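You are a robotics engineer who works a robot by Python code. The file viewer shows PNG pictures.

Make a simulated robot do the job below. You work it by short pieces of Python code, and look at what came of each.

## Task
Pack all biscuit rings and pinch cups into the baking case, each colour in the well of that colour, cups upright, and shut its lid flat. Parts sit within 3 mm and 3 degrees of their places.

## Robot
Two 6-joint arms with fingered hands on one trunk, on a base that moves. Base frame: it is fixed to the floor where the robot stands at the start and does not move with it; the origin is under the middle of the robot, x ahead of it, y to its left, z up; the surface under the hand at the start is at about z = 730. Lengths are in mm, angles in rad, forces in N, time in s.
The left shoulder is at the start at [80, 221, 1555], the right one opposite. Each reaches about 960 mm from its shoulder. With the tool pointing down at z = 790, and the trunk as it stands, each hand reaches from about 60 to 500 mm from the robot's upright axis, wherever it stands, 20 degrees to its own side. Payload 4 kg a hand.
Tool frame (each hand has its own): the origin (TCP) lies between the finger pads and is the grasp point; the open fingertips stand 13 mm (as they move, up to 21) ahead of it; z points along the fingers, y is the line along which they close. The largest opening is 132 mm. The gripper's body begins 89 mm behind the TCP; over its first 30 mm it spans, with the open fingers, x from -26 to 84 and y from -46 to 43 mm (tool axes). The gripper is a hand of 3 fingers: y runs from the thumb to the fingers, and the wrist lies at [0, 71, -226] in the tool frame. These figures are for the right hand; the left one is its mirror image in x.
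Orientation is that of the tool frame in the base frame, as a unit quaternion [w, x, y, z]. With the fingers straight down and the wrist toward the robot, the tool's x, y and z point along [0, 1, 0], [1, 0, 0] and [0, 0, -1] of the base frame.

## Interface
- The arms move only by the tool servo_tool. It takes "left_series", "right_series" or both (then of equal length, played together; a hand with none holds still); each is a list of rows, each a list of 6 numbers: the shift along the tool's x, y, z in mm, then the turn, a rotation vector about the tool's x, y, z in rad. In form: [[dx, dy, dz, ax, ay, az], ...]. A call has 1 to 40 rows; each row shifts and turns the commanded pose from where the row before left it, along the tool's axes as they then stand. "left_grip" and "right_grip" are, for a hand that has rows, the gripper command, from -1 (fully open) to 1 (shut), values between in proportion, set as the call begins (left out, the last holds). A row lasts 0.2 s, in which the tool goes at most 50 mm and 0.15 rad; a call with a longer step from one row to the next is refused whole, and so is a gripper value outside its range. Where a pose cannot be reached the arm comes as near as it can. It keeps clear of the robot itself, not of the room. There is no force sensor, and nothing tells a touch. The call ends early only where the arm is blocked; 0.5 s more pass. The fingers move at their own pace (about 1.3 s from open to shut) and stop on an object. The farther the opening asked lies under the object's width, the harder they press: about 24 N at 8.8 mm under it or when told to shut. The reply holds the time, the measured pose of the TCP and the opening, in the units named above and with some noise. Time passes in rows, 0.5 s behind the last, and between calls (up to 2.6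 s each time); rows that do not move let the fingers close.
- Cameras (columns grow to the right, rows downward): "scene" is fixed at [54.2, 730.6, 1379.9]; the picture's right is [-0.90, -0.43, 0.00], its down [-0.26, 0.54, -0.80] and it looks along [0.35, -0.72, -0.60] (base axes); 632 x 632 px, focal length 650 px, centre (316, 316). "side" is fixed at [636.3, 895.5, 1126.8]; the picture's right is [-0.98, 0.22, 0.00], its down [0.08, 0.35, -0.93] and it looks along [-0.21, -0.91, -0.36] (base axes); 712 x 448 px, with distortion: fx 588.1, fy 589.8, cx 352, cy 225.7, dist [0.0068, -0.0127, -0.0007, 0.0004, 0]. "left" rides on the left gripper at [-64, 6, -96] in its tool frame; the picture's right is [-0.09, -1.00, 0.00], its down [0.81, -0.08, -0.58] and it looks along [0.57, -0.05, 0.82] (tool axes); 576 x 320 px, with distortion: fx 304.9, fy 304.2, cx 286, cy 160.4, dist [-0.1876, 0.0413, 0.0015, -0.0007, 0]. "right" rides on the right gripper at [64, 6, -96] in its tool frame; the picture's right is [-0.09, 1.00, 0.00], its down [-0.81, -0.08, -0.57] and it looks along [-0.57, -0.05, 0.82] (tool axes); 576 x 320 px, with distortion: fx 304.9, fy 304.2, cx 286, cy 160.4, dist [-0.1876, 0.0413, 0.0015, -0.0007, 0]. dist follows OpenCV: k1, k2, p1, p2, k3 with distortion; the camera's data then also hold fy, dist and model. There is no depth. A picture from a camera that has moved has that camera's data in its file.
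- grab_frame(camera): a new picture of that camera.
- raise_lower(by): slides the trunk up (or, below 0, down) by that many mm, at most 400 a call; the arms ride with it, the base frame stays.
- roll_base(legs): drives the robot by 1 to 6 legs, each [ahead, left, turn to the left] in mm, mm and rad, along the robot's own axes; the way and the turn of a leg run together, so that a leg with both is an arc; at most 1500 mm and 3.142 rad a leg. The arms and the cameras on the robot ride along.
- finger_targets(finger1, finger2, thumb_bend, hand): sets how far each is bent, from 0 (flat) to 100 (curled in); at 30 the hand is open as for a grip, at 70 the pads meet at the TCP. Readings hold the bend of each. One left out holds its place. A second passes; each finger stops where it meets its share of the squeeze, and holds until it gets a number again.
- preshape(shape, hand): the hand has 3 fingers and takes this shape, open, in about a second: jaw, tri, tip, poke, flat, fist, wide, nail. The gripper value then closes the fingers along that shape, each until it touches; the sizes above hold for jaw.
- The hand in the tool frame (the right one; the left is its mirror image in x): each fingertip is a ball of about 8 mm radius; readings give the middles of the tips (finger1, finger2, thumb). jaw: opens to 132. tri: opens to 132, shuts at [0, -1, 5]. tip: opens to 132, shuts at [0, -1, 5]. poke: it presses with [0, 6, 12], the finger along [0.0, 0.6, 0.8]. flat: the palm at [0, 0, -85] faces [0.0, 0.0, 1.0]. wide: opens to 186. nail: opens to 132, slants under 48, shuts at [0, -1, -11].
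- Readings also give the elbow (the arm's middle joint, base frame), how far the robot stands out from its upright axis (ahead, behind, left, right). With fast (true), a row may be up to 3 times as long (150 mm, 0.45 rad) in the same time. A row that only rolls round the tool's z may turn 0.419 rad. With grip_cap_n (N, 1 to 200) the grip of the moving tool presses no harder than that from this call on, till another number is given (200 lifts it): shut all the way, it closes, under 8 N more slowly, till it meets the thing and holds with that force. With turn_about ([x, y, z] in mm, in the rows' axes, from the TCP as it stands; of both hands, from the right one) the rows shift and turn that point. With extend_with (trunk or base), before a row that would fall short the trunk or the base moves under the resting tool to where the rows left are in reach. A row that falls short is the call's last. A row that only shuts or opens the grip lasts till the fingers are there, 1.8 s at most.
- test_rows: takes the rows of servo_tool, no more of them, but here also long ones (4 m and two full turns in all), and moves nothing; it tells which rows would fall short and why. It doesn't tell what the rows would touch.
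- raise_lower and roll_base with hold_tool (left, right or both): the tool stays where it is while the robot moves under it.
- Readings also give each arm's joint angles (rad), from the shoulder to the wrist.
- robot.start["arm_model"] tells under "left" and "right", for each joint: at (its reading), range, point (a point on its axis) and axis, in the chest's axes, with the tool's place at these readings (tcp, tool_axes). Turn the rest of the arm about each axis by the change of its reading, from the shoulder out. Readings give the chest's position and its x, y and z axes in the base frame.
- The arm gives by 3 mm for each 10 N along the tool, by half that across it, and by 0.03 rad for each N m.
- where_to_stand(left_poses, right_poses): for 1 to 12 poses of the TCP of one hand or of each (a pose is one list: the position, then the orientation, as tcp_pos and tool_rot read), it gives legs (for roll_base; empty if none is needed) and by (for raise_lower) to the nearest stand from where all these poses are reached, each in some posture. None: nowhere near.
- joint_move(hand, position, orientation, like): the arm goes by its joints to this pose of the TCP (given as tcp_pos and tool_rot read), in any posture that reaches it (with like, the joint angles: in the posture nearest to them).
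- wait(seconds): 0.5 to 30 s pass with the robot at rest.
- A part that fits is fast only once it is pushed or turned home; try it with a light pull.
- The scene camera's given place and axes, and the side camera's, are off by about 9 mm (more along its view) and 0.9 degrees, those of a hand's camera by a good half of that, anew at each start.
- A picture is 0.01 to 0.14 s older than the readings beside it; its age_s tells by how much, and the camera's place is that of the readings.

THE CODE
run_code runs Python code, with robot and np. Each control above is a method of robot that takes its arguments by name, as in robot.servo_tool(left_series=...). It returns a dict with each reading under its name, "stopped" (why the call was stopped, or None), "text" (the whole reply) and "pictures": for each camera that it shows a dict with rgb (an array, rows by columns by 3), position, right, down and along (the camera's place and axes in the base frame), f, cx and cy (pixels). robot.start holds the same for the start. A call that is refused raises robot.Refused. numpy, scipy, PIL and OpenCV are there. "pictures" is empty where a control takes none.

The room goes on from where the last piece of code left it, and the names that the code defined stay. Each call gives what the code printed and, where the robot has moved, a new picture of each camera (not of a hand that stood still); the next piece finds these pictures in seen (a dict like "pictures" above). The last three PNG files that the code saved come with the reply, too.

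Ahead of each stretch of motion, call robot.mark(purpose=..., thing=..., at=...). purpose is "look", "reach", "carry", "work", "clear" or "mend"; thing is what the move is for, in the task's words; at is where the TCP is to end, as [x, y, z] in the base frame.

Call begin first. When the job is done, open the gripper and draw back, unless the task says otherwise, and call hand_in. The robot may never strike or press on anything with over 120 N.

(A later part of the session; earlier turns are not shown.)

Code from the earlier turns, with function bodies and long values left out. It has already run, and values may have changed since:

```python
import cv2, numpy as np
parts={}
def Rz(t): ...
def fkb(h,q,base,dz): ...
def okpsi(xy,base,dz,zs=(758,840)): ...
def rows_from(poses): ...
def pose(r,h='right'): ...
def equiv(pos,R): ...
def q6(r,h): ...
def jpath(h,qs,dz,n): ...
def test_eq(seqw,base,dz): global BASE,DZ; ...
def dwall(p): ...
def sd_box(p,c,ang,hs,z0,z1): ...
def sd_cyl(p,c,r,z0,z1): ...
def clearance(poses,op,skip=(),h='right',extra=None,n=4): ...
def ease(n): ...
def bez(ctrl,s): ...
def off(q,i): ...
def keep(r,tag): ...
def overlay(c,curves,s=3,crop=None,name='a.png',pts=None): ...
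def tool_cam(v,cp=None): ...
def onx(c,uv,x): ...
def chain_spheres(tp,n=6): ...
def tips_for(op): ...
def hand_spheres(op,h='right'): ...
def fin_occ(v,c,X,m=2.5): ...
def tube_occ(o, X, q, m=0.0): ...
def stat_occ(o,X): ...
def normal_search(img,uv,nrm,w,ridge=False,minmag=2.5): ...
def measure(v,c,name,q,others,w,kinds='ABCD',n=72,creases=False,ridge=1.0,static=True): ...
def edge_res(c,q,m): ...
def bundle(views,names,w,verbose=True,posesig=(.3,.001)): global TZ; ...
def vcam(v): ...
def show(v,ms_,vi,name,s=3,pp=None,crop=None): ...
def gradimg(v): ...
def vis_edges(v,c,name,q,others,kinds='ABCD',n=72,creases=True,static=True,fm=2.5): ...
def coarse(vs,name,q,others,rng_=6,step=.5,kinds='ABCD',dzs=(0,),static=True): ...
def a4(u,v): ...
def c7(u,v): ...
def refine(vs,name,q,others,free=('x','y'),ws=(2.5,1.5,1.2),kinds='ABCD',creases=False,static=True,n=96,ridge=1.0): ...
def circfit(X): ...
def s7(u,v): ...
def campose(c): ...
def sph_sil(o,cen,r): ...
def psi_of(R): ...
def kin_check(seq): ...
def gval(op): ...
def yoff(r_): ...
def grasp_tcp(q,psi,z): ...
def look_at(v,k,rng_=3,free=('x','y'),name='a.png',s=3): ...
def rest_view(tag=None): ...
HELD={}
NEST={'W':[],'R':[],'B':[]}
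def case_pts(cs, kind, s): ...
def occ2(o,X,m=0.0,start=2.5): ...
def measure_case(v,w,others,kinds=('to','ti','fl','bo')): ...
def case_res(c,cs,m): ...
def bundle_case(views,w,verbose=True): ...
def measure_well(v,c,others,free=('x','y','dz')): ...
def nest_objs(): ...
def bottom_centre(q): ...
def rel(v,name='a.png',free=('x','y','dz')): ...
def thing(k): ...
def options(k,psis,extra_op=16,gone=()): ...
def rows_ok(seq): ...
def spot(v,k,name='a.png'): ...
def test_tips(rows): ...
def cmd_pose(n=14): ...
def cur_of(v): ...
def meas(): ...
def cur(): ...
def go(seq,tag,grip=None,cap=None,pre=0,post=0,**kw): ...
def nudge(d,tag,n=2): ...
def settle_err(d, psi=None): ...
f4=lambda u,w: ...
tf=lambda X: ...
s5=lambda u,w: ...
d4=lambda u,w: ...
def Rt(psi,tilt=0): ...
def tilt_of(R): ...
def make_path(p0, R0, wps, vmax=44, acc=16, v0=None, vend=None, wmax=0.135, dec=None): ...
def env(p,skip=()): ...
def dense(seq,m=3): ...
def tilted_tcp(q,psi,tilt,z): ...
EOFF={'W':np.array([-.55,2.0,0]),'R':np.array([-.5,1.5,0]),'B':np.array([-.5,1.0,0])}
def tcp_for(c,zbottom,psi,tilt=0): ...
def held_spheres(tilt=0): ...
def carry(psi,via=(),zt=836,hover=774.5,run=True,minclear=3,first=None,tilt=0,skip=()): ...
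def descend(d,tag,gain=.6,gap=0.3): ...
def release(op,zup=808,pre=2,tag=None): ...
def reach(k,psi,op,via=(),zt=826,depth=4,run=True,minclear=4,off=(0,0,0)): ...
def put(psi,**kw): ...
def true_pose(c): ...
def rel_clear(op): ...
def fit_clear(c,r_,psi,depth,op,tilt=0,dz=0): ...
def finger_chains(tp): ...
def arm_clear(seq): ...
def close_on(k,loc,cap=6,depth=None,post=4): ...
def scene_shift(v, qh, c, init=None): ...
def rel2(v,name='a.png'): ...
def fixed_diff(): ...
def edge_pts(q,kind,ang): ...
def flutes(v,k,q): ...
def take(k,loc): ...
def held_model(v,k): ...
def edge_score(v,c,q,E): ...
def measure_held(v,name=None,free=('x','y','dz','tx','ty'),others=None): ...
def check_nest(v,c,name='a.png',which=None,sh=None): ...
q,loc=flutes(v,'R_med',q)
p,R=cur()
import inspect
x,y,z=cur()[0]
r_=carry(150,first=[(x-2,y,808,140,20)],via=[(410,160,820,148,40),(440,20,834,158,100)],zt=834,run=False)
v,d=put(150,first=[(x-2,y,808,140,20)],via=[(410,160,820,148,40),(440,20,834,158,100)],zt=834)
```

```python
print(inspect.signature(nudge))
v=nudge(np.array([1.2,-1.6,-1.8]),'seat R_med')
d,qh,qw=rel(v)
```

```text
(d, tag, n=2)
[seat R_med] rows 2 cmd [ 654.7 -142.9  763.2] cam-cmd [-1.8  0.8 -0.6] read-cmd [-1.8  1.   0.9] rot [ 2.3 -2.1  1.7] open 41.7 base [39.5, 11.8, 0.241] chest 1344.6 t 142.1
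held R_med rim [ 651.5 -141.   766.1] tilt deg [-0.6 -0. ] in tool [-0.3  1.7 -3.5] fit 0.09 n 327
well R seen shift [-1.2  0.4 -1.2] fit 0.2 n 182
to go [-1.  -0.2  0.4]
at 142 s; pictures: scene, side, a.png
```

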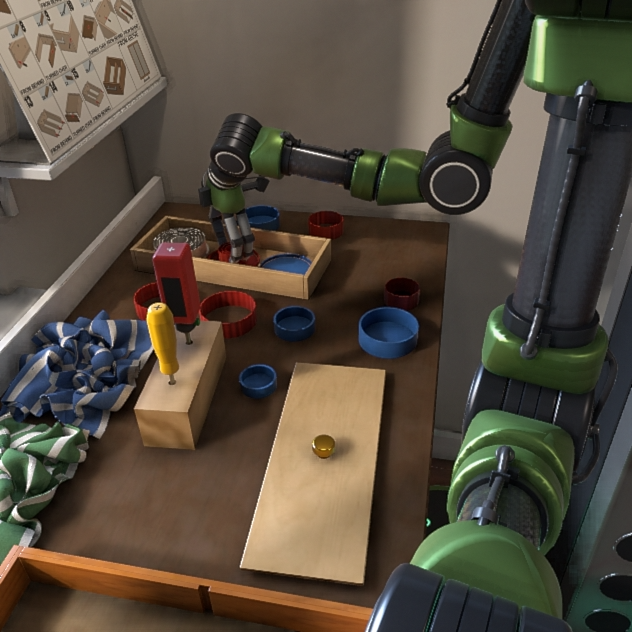

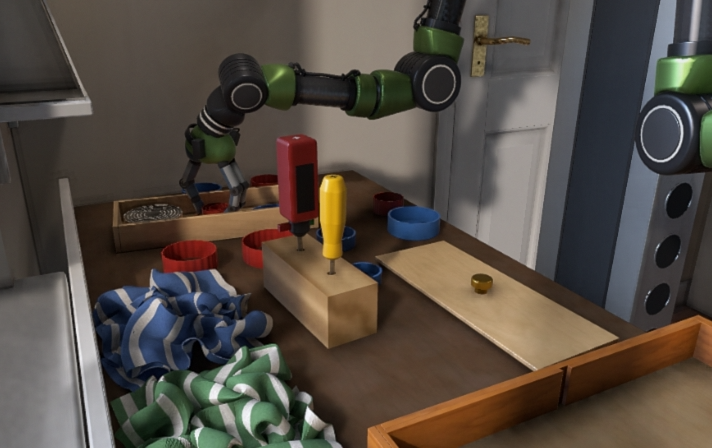

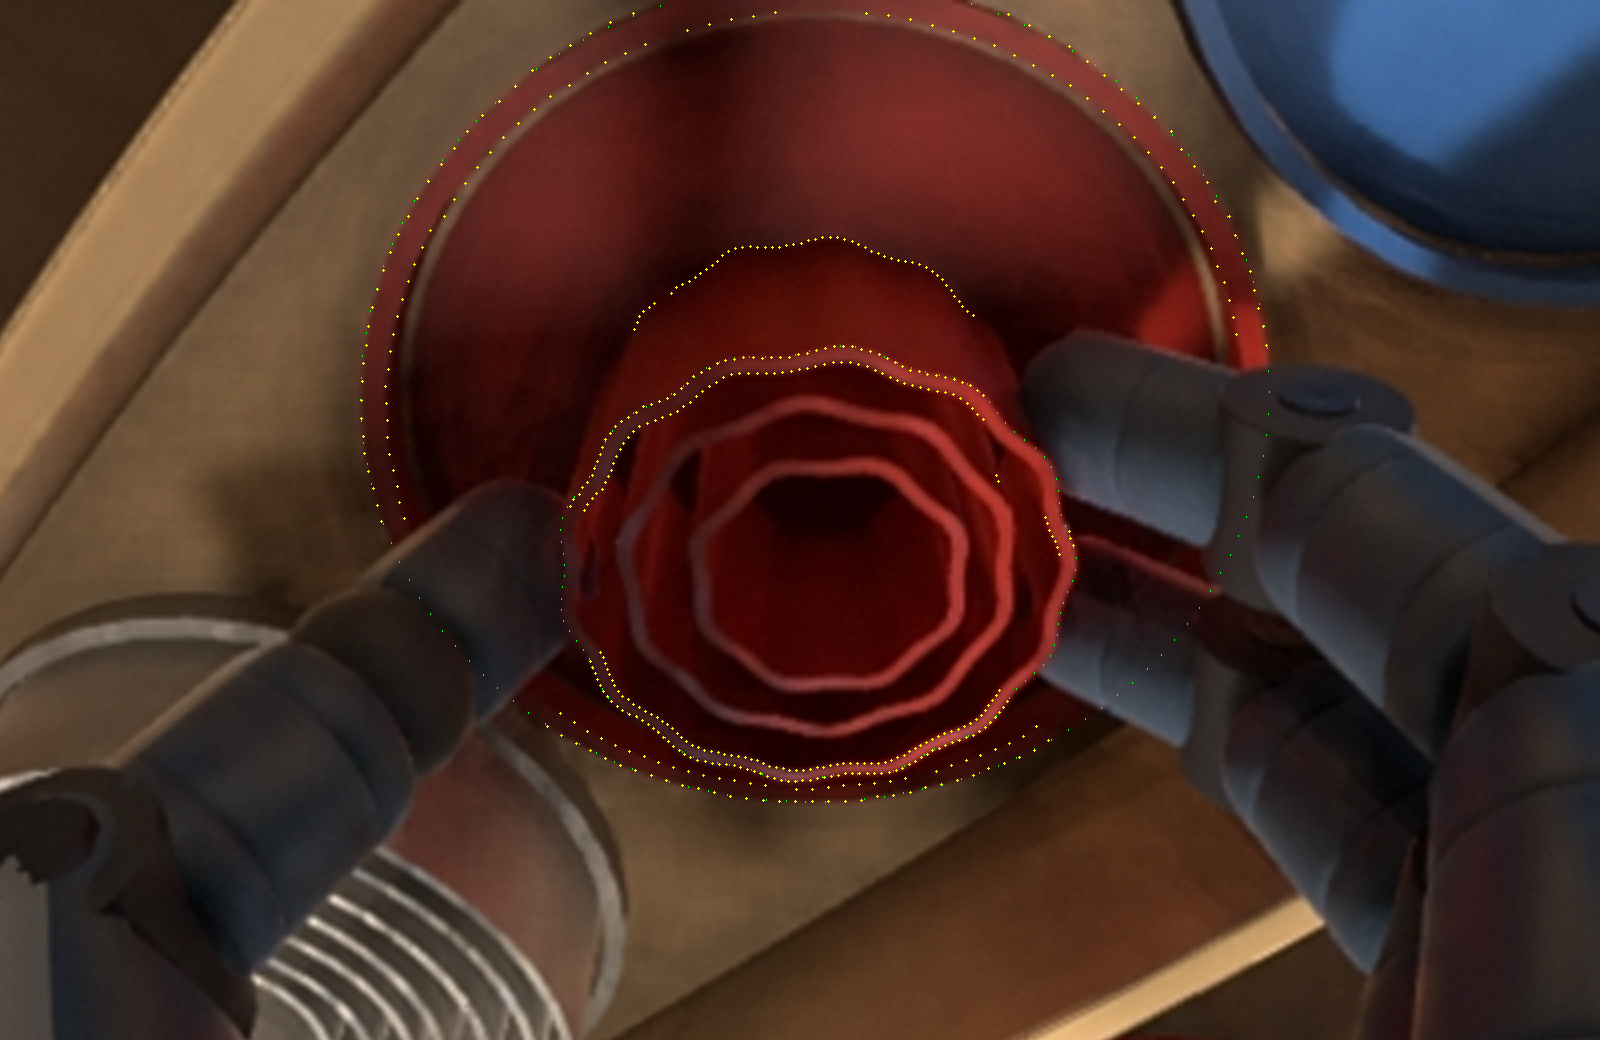

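```python
print(rel_clear(62))
v=release(62)
print(check_nest(v,'R'))
print({k:{kk:(round(float(vv),1) if not isinstance(vv,(str,list,tuple)) else vv) for kk,vv in q_.items()} for k,q_ in parts.items()})
options('R_dark',[130,140,145,150,155,160,170])
```

```text
[('case', (12.3, 0)), ('table', (17.7, 0))]
[left R_med] rows 6 cmd [ 654.7 -142.9  808. ] cam-cmd [-1.9 -0.7 -0.2] read-cmd [-0.3  0.6  0.1] rot [ 0.5 -2.3  2.7] open 63.0 base [39.5, 11.8, 0.241] chest 1344.6 t 144.6
well R seen shift [-0.9  0.1  0.1] fit 0.17 n 220
  R_tiny off centre [-0.8  0.3] fit 0.1 | z free: off [-0.7  0.4 -0.1] 0.09
  R_small off centre [ 0.1 -0.3] fit 0.12 | z free: off [ 0.2 -0.3 -0.2] 0.13
  R_med off centre [0.3 0.2] fit 0.26 | z free: off [ 0.5  0.5 -0.9] 0.09
0.8105764357412438
{'B_far': {'x': 679.3, 'y': -298.7, 'z': 755.3, 'r': 39.3, 't': 2.8, 'zb': 729.9, 'zi': 733.4}, 'R_far': {'x': 543.5, 'y': -328.3, 'z': 759.9, 'r': 35.0, 't': 1.5, 'zb': 729.9}, 'R_dark': {'x': 322.2, 'y': -158.0, 'z': 759.9, 'r': 29.4, 't': 1.5, 'zb': 729.9}, 'B_big': {'x': 305.7, 'y': -49.4, 'z': 759.4, 'r': 47.0, 't': 2.8, 'zb': 729.9, 'zi': 733.4}, 'B_med': {'x': 456.1, 'y': -13.0, 'z': 752.7, 'r': 33.3, 't': 2.8, 'zb': 729.9, 'zi': 733.4}, 'B_small': {'x': 443.3, 'y': 130.8, 'z': 748.8, 'r': 26.9, 't': 2.8, 'zb': 729.9, 'zi': 733.4}, 'R_big': {'x': 566.6, 'y': 11.2, 'z': 759.9, 'r': 45.6, 't': 1.5, 'zb': 729.9}, 'R_left': {'x': 692.6, 'y': 29.6, 'z': 759.9, 'r': 40.4, 't': 1.5, 'zb': 729.9}}
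R_dark 130 joint margin 0.14, max joint step 0.07, min elbow bend 2.22 [('B_big', (6.3, 0)), ('table', (10.7, 0)), ('case', (113.4, 0)), ('lid', (137.8, 0))]
R_dark 140 joint margin 0.12, max joint step 0.07, min elbow bend 2.23 [('table', (10.7, 0)), ('B_big', (12.2, 0)), ('case', (105.3, 0)), ('lid', (142.2, 0))]
R_dark 145 joint margin 0.12, max joint step 0.08, min elbow bend 2.24 [('table', (10.7, 0)), ('B_big', (15.8, 0)), ('case', (101.7, 0)), ('lid', (145.2, 0))]
R_dark 150 joint margin 0.11, max joint step 0.08, min elbow bend 2.25 [('table', (10.7, 0)), ('B_big', (19.8, 0)), ('case', (98.4, 0)), ('lid', (148.5, 0))]
R_dark 155 joint margin 0.10, max joint step 0.08, min elbow bend 2.25 [('table', (10.7, 0)), ('B_big', (24.0, 0)), ('case', (95.6, 0)), ('B_med', (145.9, 0))]
R_dark 160 joint margin 0.10, max joint step 0.08, min elbow bend 2.25 [('table', (10.7, 0)), ('B_big', (28.3, 0)), ('case', (93.0, 0)), ('B_med', (141.5, 0))]
R_dark 170 joint margin 0.09, max joint step 0.08, min elbow bend 2.26 [('table', (10.7, 0)), ('B_big', (37.2, 0)), ('case', (89.2, 0)), ('B_med', (132.8, 0))]
at 145 s; pictures: scene, right, side, a.png
```

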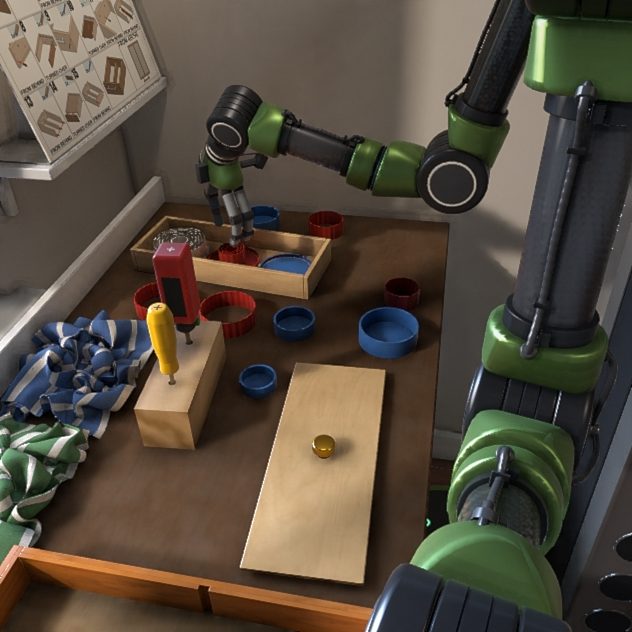

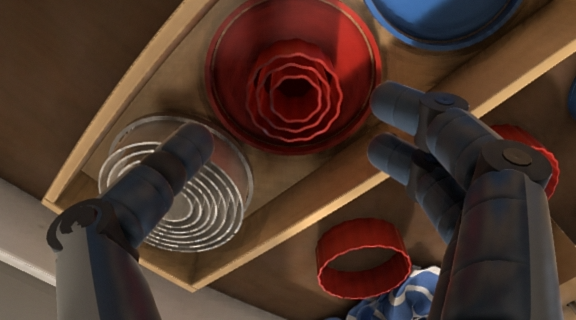

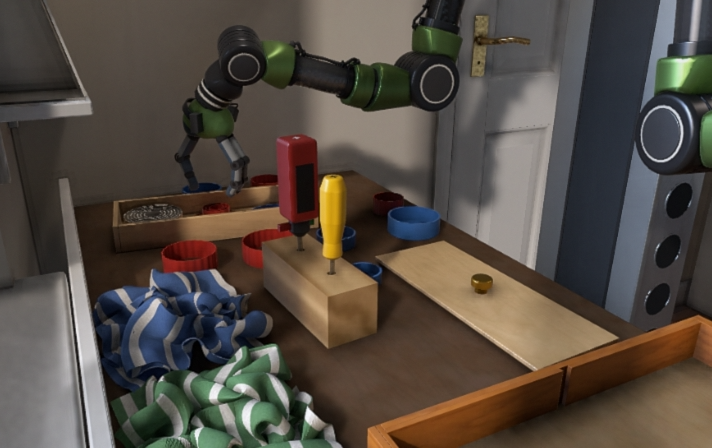

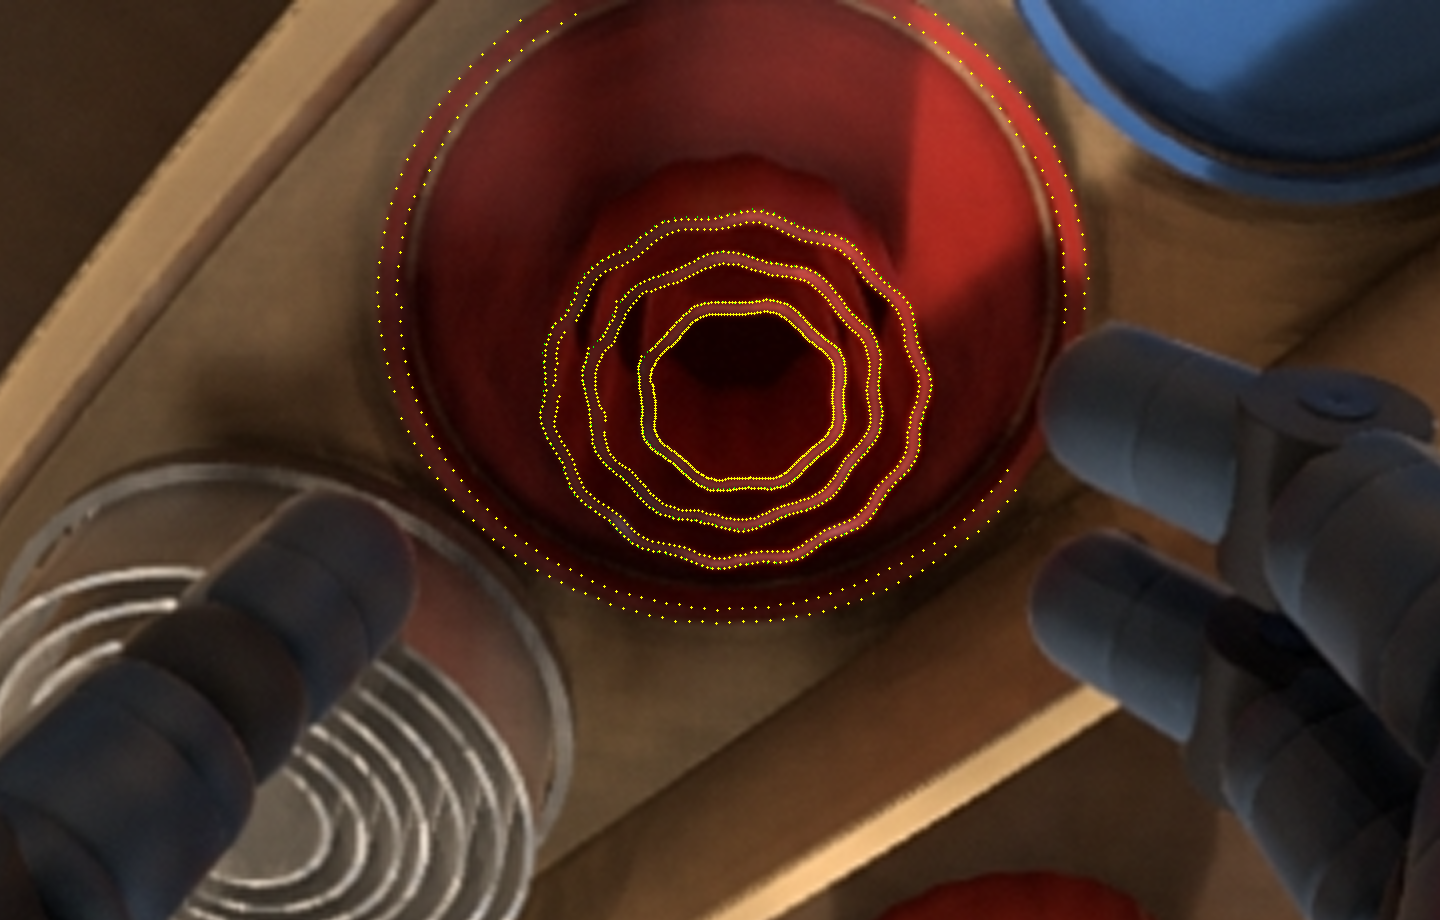

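```python
r_=reach('R_dark',150,75,zt=815,run=False)
```

```text
14 joint margin 0.18, max joint step 0.13, min elbow bend 1.69 [('table', (10.7, 39)), ('case', (19.1, 13)), ('B_big', (19.7, 39)), ('B_med', (79.9, 15))]
at 145 s; pictures: scene, side
```

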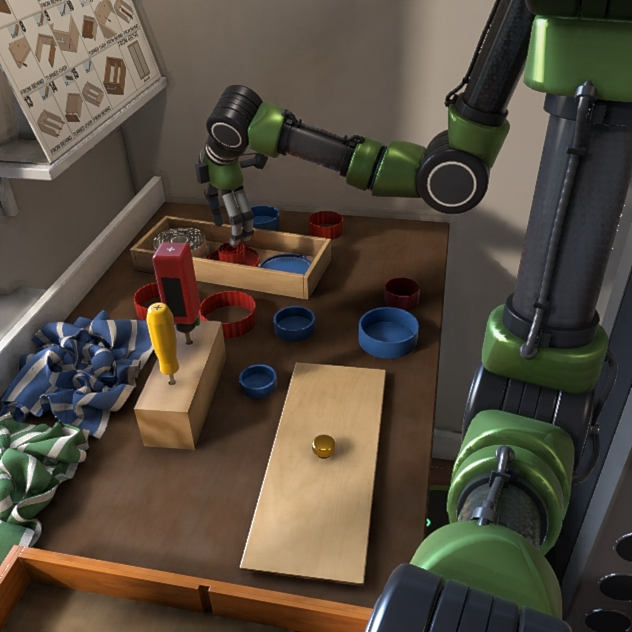

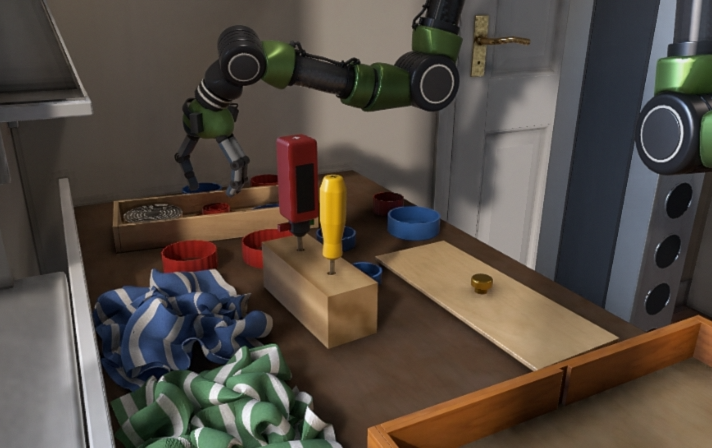

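```python
v=reach('R_dark',150,76,zt=815)
q,loc,e=spot(v,'R_dark')
q,loc=flutes(v,'R_dark',q)
```

```text
14 joint margin 0.18, max joint step 0.13, min elbow bend 1.69 [('table', (10.7, 39)), ('case', (19.1, 13)), ('B_big', (19.7, 39)), ('B_med', (79.6, 15))]
[at R_dark] rows 13 cmd [ 322.6 -157.9  755.9] cam-cmd [-1.2  0.7 -2. ] read-cmd [-1.2  0.4 -0.1] rot [-0.  -1.6  0.9] open 76.7 base [39.4, 11.8, 0.241] chest 1344.4 t 148.5
R_dark seen shift [-0.7 -0.4 -0.7] fit 0.49 n 130 rim centre in tool [ 1.  -0.6 -5.3]
 flutes 16 A 0.43 r 29.87 t 1.47 fit 0.09 z 757.4 loc [-0.1 -0.7 -3.5]
at 148 s; pictures: scene, right, side, a.png
```

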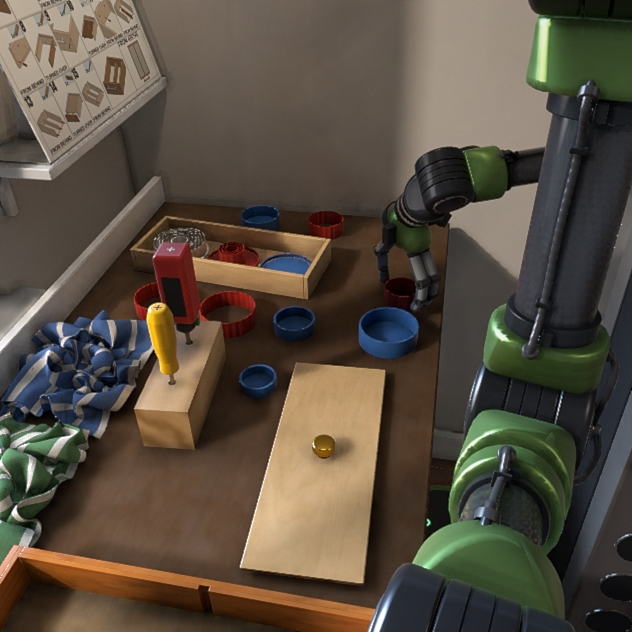

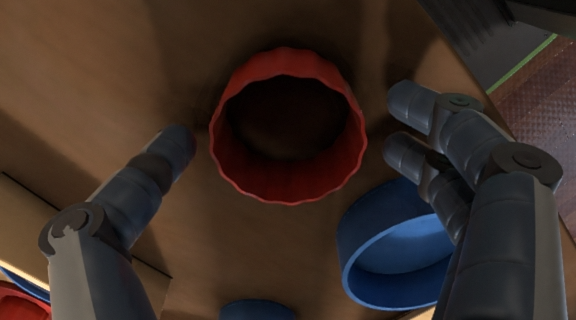

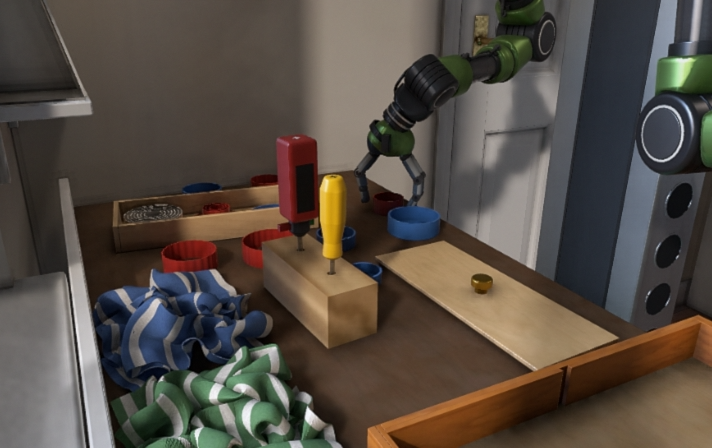

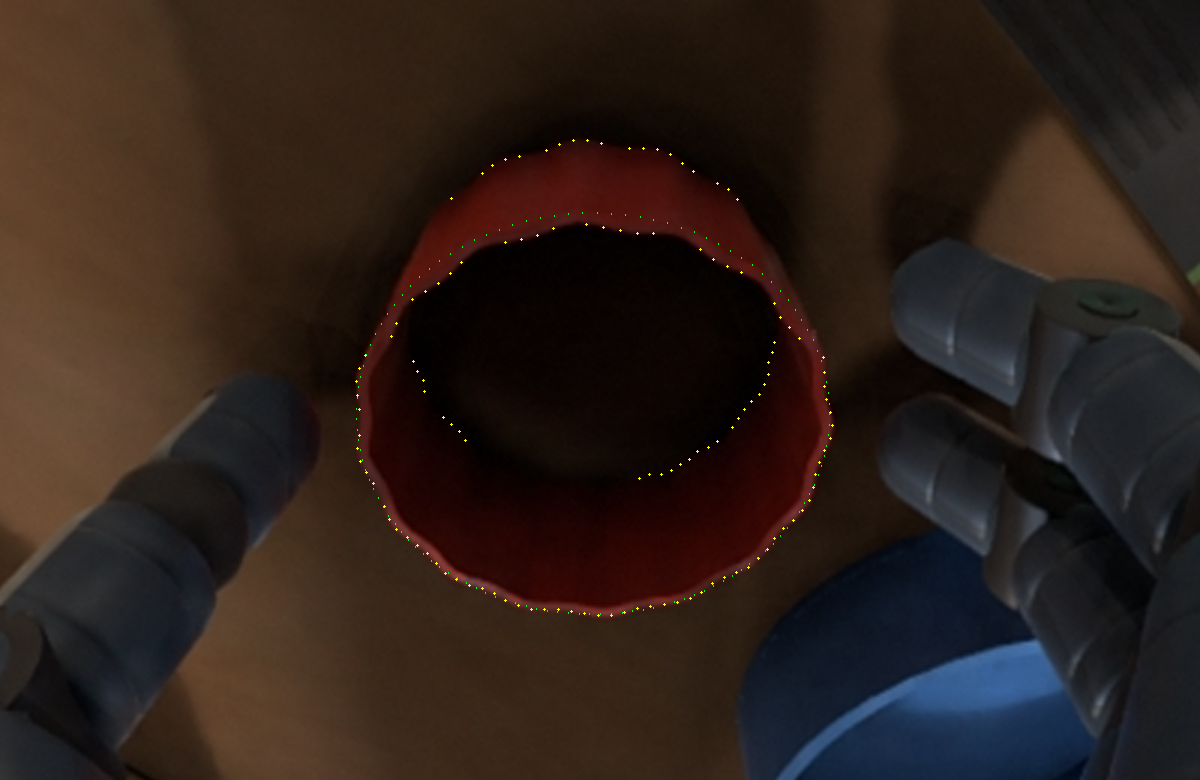

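```python
print(q)
v=close_on('R_dark',loc,post=4)
r_=carry(150,zt=834,run=False)
```

```text
{'x': np.float64(322.065318699762), 'y': np.float64(-157.4794223741162), 'z': np.float64(757.3812445612134), 'r': np.float64(29.868126916401106), 't': np.float64(1.4699892939243913), 'zb': np.float64(727.3313675474499), 'n': 16, 'A': np.float64(0.4302424235841589), 'ph': np.float64(-0.15600225014268462)}
[grip R_dark] rows 5 cmd [ 323.7 -158.4  755.9] cam-cmd [-2.1  1.2 -2. ] read-cmd [-2.2  0.9 -0.1] rot [-0.  -1.8  0.9] open 53.7 base [39.5, 11.8, 0.241] chest 1344.4 t 150.0
held R_dark rim [ 320.4 -156.6  758.1] tilt deg [ 0.3 -0.3] in tool [ 0.1  1.3 -4.2] fit 0.1 n 427
 tips [[11.7, 34.5, 4.9], [-12.2, 34.7, 5.5], [-0.1, -36.0, 4.2]]
15 joint margin 0.13, max joint step 0.16, min elbow bend 1.69 [('case', (27.5, 36)), ('table', (33.6, 0)), ('B_big', (33.6, 0)), ('R_big', (91.1, 36))]
at 150 s; pictures: scene, right, side
```

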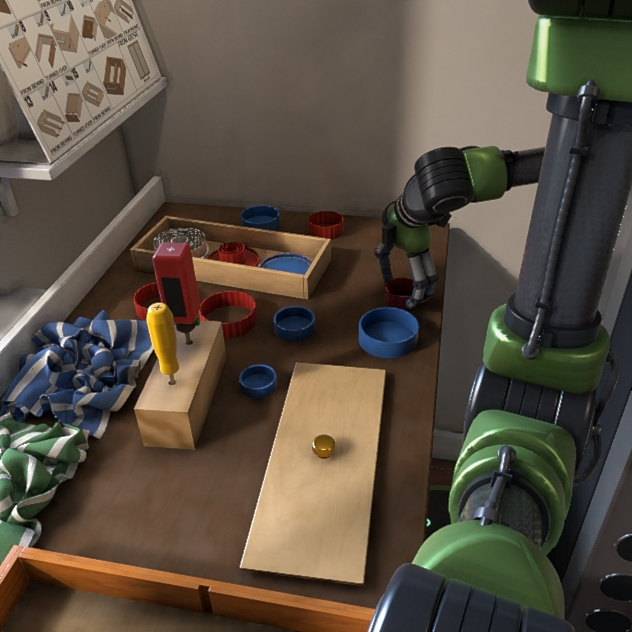

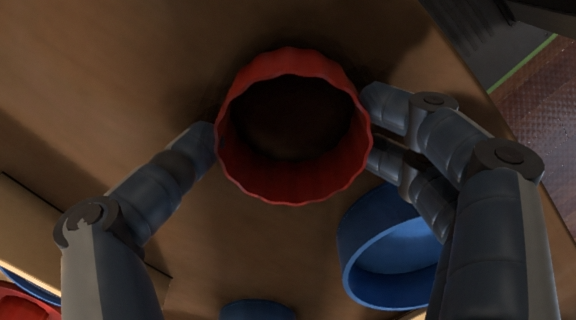

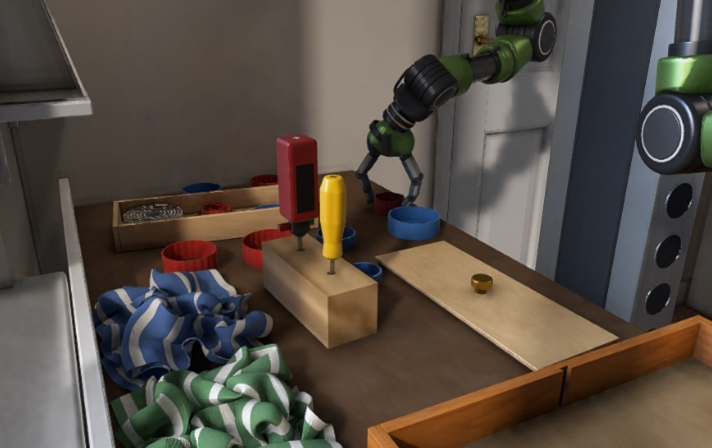

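```python
print([(k_,round(float(q_['r']),2)) for k_,q_ in (NEST['R'].items() if isinstance(NEST['R'],dict) else NEST['R'])] if True else '')
```

```text
Traceback (most recent call last):
  File "code78", line 1, in <module>
    print([(k_,round(float(q_['r']),2)) for k_,q_ in (NEST['R'].items() if isinstance(NEST['R'],dict) else NEST['R'])] if True else '')
                                            ^^^^^
ValueError: too many values to unpack (expected 2)
at 150 s; pictures: none, as the robot has not moved
```

```python
print(NEST['R']); print(EOFF)
```

```text
[{'x': np.float64(651.0568465983245), 'y': np.float64(-141.6687071808075), 'z': np.float64(767.6498770137636), 'r': np.float64(13.02777688015425), 't': np.float64(1.407109168719139), 'zb': 737.6, 'n': 8, 'A': np.float64(0.4008586941983423), 'ph': np.float64(-0.17910338522312083), 'name': 'R_tiny'}, {'x': np.float64(651.950791901491), 'y': np.float64(-142.27920272724944), 'z': np.float64(767.6498770137636), 'r': np.float64(18.56558718498518), 't': np.float64(1.3832187393962492), 'zb': 737.6, 'n': 10, 'A': np.float64(0.4147116074738688), 'ph': np.float64(-0.8347885796354638), 'name': 'R_small'}, {'x': np.float64(652.1348165164986), 'y': np.float64(-141.7557158225075), 'z': np.float64(767.6498770137636), 'r': np.float64(24.26015204945435), 't': np.float64(1.4725257719358433), 'zb': 737.6, 'n': 14, 'A': np.float64(0.4195908091269165), 'ph': np.float64(-0.0447809160354375), 'name': 'R_med'}]
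{'W': array([-0.3,  2.5, -0.6]), 'R': array([-1. ,  0. ,  0.3]), 'B': array([-0.5,  1. ,  0. ])}
at 150 s; pictures: none, as the robot has not moved
```

```python
HELD['q']['r']=29.6
EOFF['R']=np.array([0.6,0.6,0.])
v,d=put(150,zt=834)
print(d)
```

```text
15 joint margin 0.13, max joint step 0.16, min elbow bend 1.68 [('case', (27.0, 36)), ('table', (33.8, 0)), ('B_big', (33.9, 0)), ('R_big', (91.0, 36))]
[hover R_dark] rows 14 cmd [ 653.6 -141.9  800.3] cam-cmd [-1.2 -0.2  0.8] read-cmd [-1.9  1.   2.8] rot [ 0.  -1.2  1.2] open 53.4 base [39.5, 11.8, 0.241] chest 1345.2 t 153.9
held R_dark rim [ 651.1 -141.6  805.9] tilt deg [-1.4  0.6] in tool [ 0.2  1.4 -4.8] fit 0.15 n 442
well R seen shift [-0.8  0.   0.2] fit 0.18 n 136
to go [  0.2   0.4 -38.1]
  needed offset of the command [ 0.6  1.  -0.6]
[down R_dark] rows 6 cmd [ 653.7 -141.7  762.6] cam-cmd [ 0.5  0.4 -0.4] read-cmd [1.  1.5 2.2] rot [-0.2 -3.4  2.8] open 53.4 base [39.5, 11.8, 0.241] chest 1345.2 t 155.3
held R_dark rim [ 652.8 -140.9  766.8] tilt deg [-0.9  0.1] in tool [ 0.3  1.4 -4.7] fit 0.11 n 336
well R seen shift [ 0.2  0.1 -1.3] fit 0.22 n 115
to go [-0.7 -0.6 -0.4]
  needed offset of the command [-0.2  0.2 -0.8]
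[-0.74168968 -0.55113624 -0.44958157]
at 155 s; pictures: scene, right, side, b.png, a.png
```

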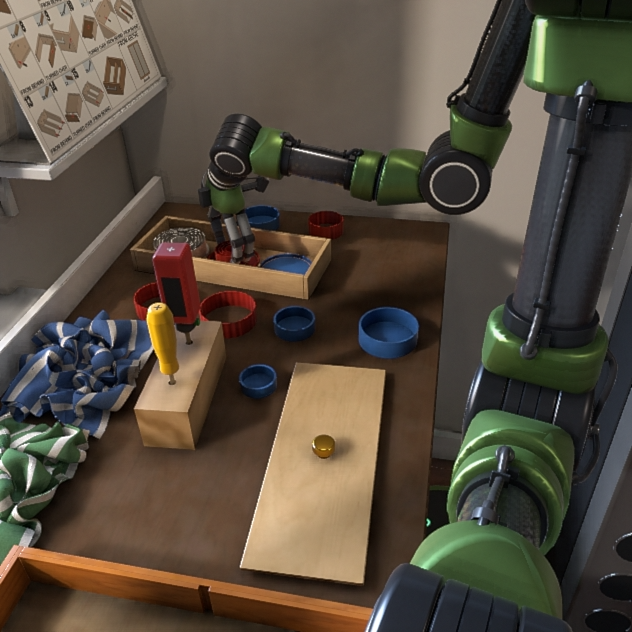

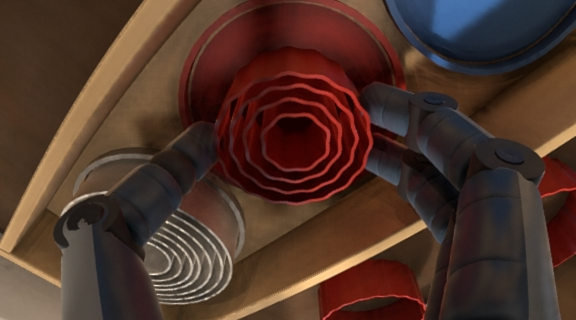

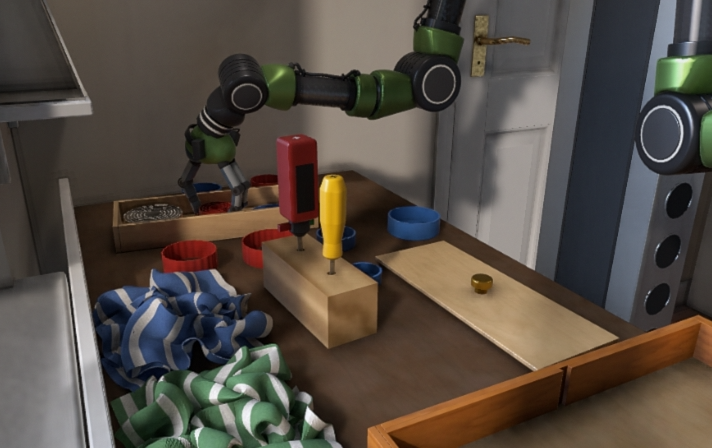

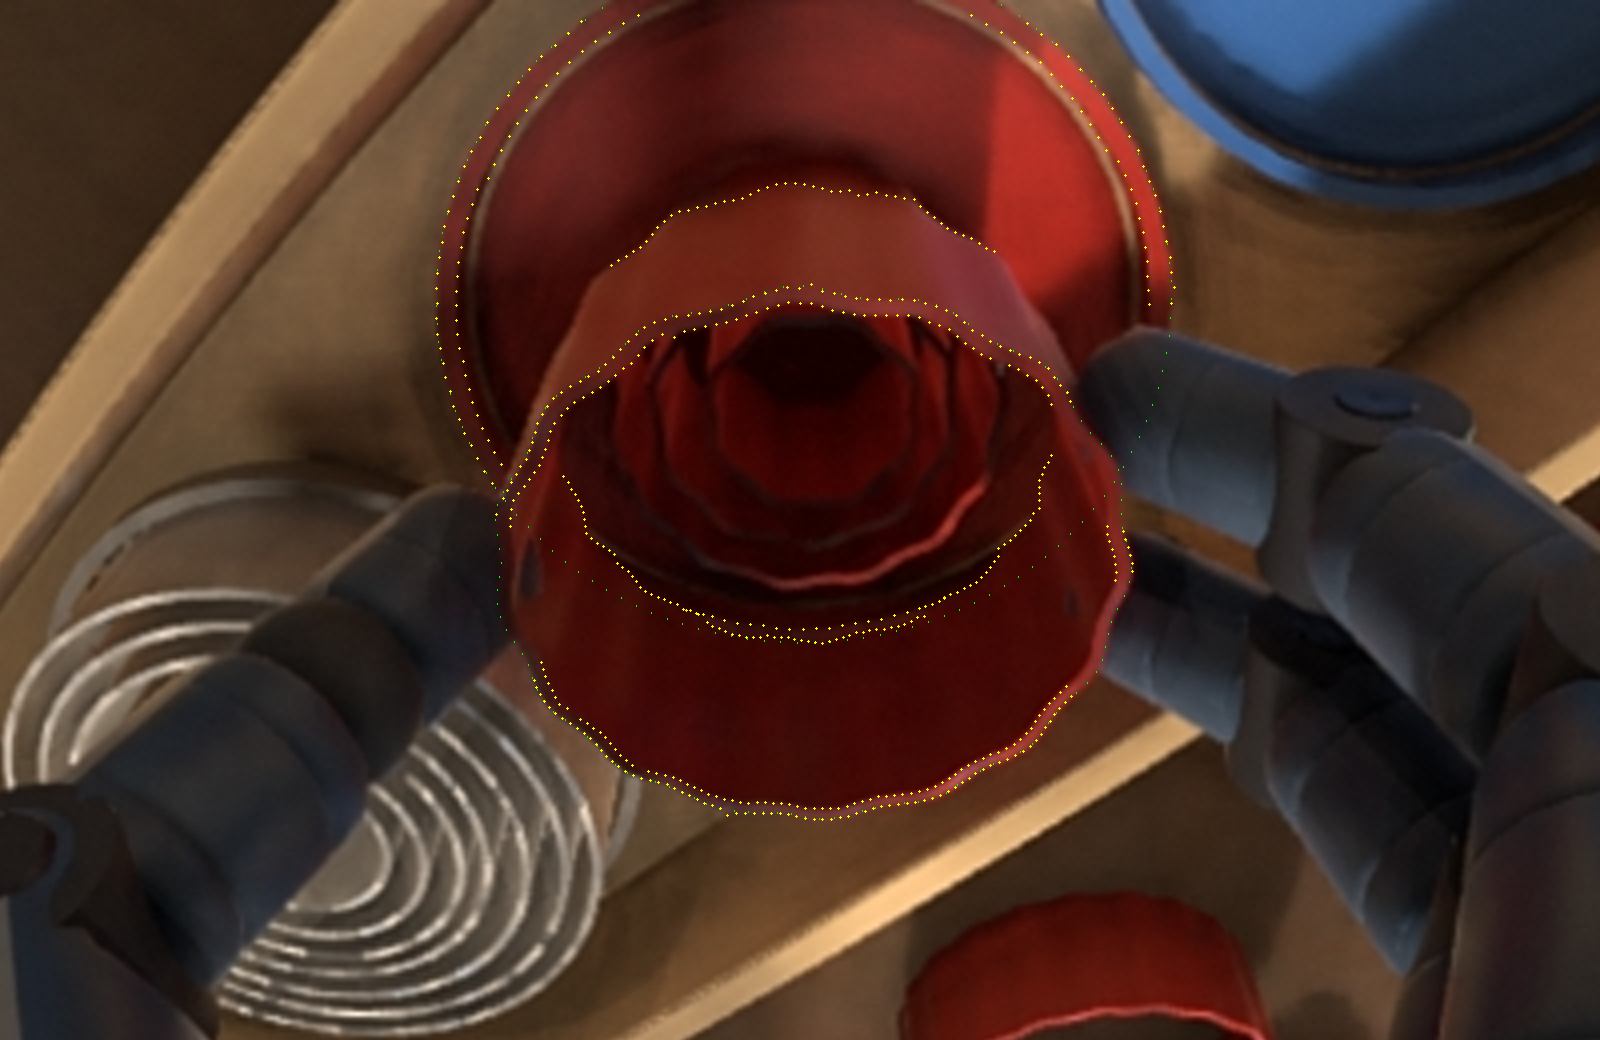

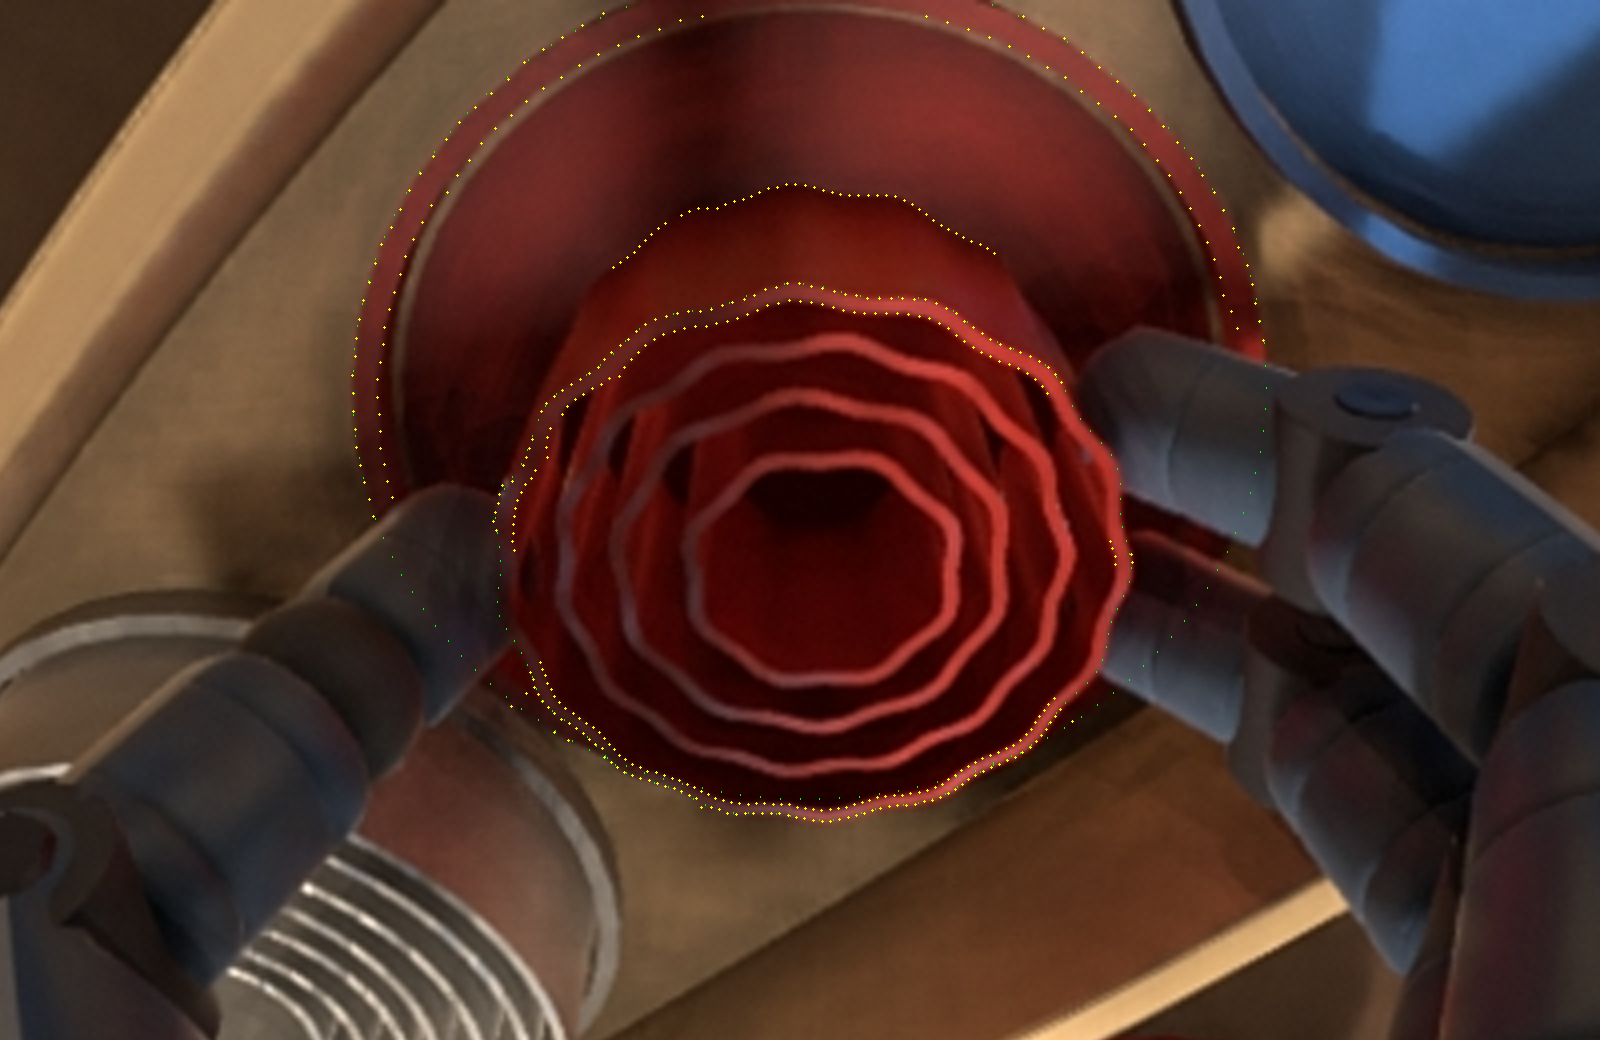

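```python
print(rel_clear(70))
v=release(70)
print(check_nest(v,'R'))
options('R_far',[110,120,130,135,140,150,160])
```

```text
[('case', (9.6, 0)), ('table', (17.4, 0))]
[left R_dark] rows 6 cmd [ 653.7 -141.7  808. ] cam-cmd [-1.3  1.  -0.7] read-cmd [0.9 2.4 0.8] rot [ 0.2 -1.7  1.5] open 71.3 base [39.5, 11.8, 0.241] chest 1345.2 t 157.8
well R seen shift [-1.9 -0.  -1. ] fit 0.17 n 210
  R_tiny off centre [-0.8  0.2] fit 0.09 | z free: off [-0.7  0.3 -0.2] 0.1
  R_small off centre [ 0.1 -0.4] fit 0.13 | z free: off [ 0.2 -0.3 -0.1] 0.14
  R_med off centre [0.3 0.2] fit 0.27 | z free: off [ 0.5  0.5 -0.9] 0.09
  R_dark off centre [0.2 0.8] fit 0.11 | z free: off [0.2 0.8 0.2] 0.09
0.854797547455852
R_far 110 joint margin 0.50, max joint step 0.06, min elbow bend 1.78 [('table', (10.7, 0)), ('wall', (27.6, 0)), ('case', (34.0, 0)), ('B_far', (93.6, 0))]
R_far 120 joint margin 0.58, max joint step 0.06, min elbow bend 1.81 [('table', (10.7, 0)), ('wall', (29.8, 0)), ('case', (35.1, 0)), ('B_far', (84.4, 0))]
R_far 130 joint margin 0.44, max joint step 0.07, min elbow bend 1.83 [('table', (10.7, 0)), ('wall', (33.8, 0)), ('case', (37.9, 0)), ('B_far', (75.0, 0))]
R_far 135 joint margin 0.35, max joint step 0.07, min elbow bend 1.84 [('table', (10.7, 0)), ('wall', (36.5, 0)), ('case', (40.0, 0)), ('B_far', (70.4, 0))]
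R_far 140 joint margin 0.25, max joint step 0.07, min elbow bend 1.84 [('table', (10.7, 0)), ('wall', (39.5, 0)), ('case', (42.5, 0)), ('B_far', (65.8, 0))]
R_far 150 joint margin 0.05, max joint step 0.07, min elbow bend 1.85 [('table', (10.7, 0)), ('wall', (39.2, 0)), ('case', (48.7, 0)), ('B_far', (56.9, 0))]
R_far 160 joint margin -0.12, max joint step 0.07, min elbow bend 1.86 [('table', (10.7, 0)), ('wall', (31.2, 0)), ('B_far', (49.0, 0)), ('case', (56.2, 0))]
at 158 s; pictures: scene, right, side, a.png
```

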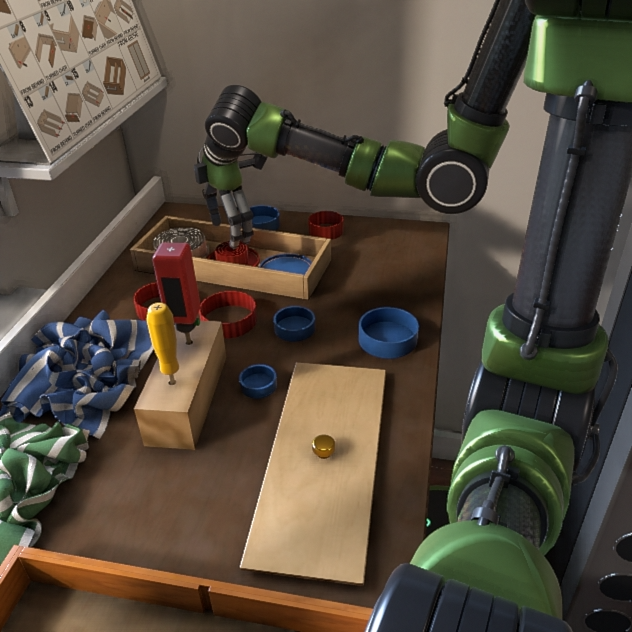

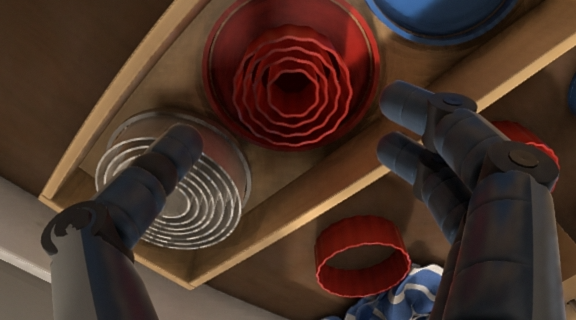

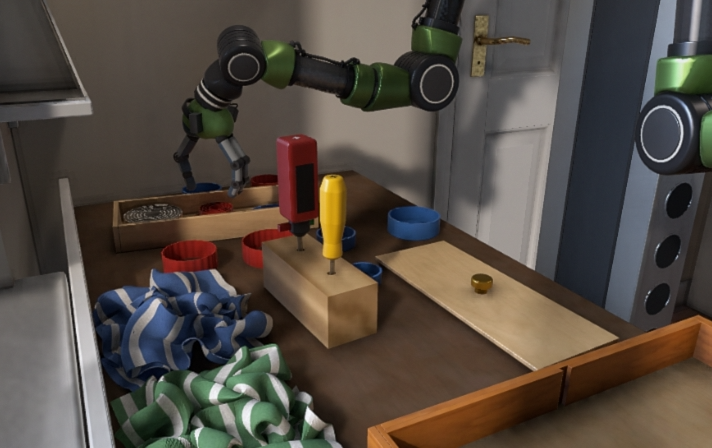

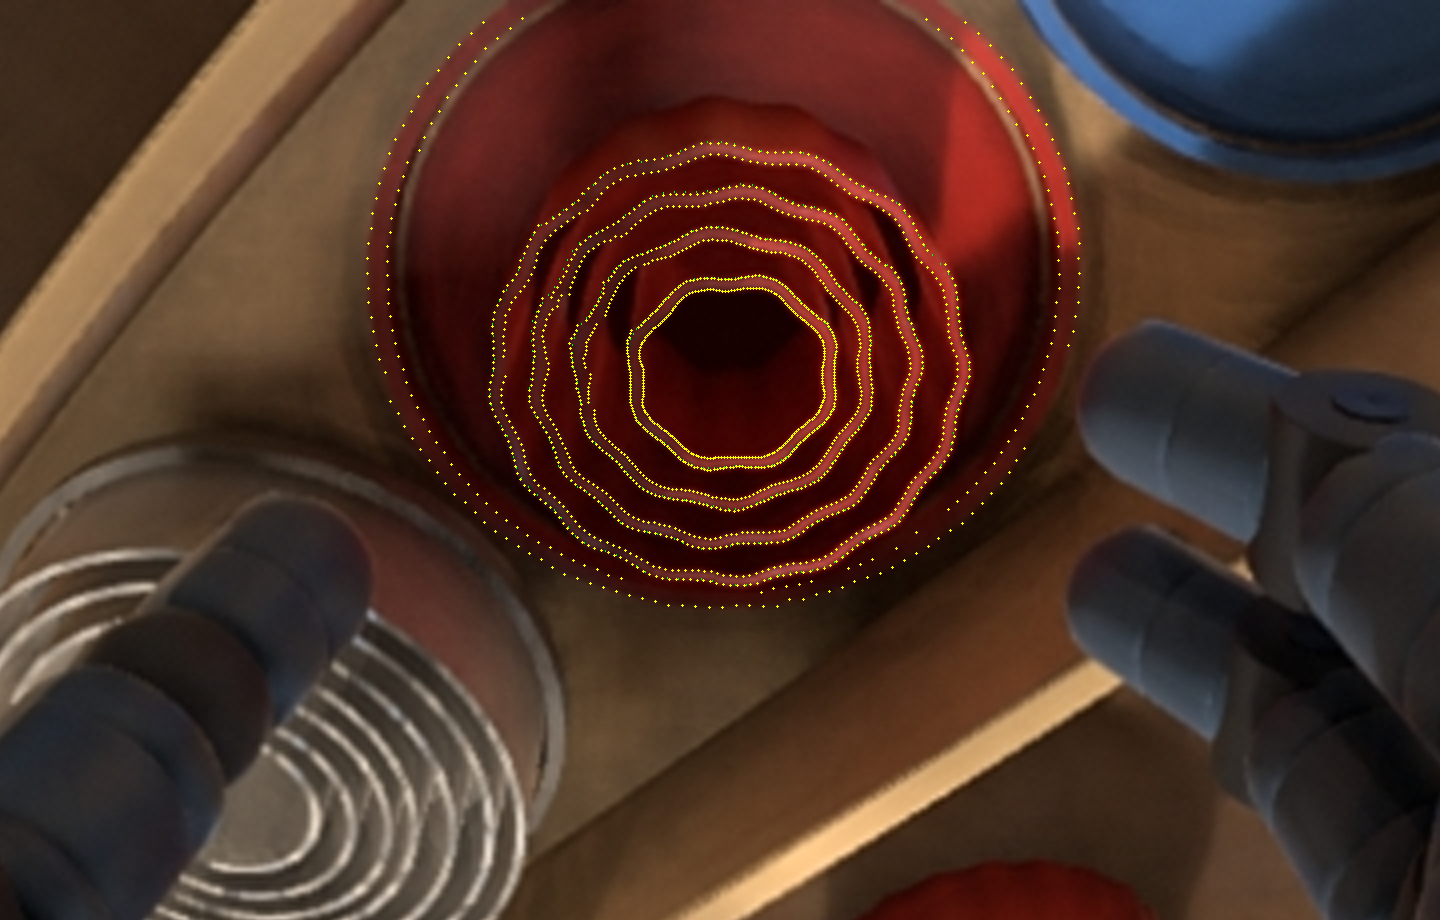

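```python
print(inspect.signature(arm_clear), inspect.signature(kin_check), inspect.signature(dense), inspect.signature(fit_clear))
seq=reach('R_far',135,87,zt=815,run=False)
try:
    print(arm_clear(seq))
except Exception as ex: print('err',ex)
for ps in (140,145,150,155,160):
    print(ps, fit_clear('R',35.0,ps,4,78,0))
```

```text
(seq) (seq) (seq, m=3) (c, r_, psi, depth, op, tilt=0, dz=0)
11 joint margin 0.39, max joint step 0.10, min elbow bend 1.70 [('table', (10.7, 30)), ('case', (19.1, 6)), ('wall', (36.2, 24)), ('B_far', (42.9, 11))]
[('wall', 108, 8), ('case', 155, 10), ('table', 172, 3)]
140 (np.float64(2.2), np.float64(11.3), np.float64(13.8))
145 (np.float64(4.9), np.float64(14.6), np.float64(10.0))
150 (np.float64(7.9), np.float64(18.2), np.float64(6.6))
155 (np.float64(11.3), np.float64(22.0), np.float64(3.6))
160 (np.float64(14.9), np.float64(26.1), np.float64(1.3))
at 158 s; pictures: scene, side
```

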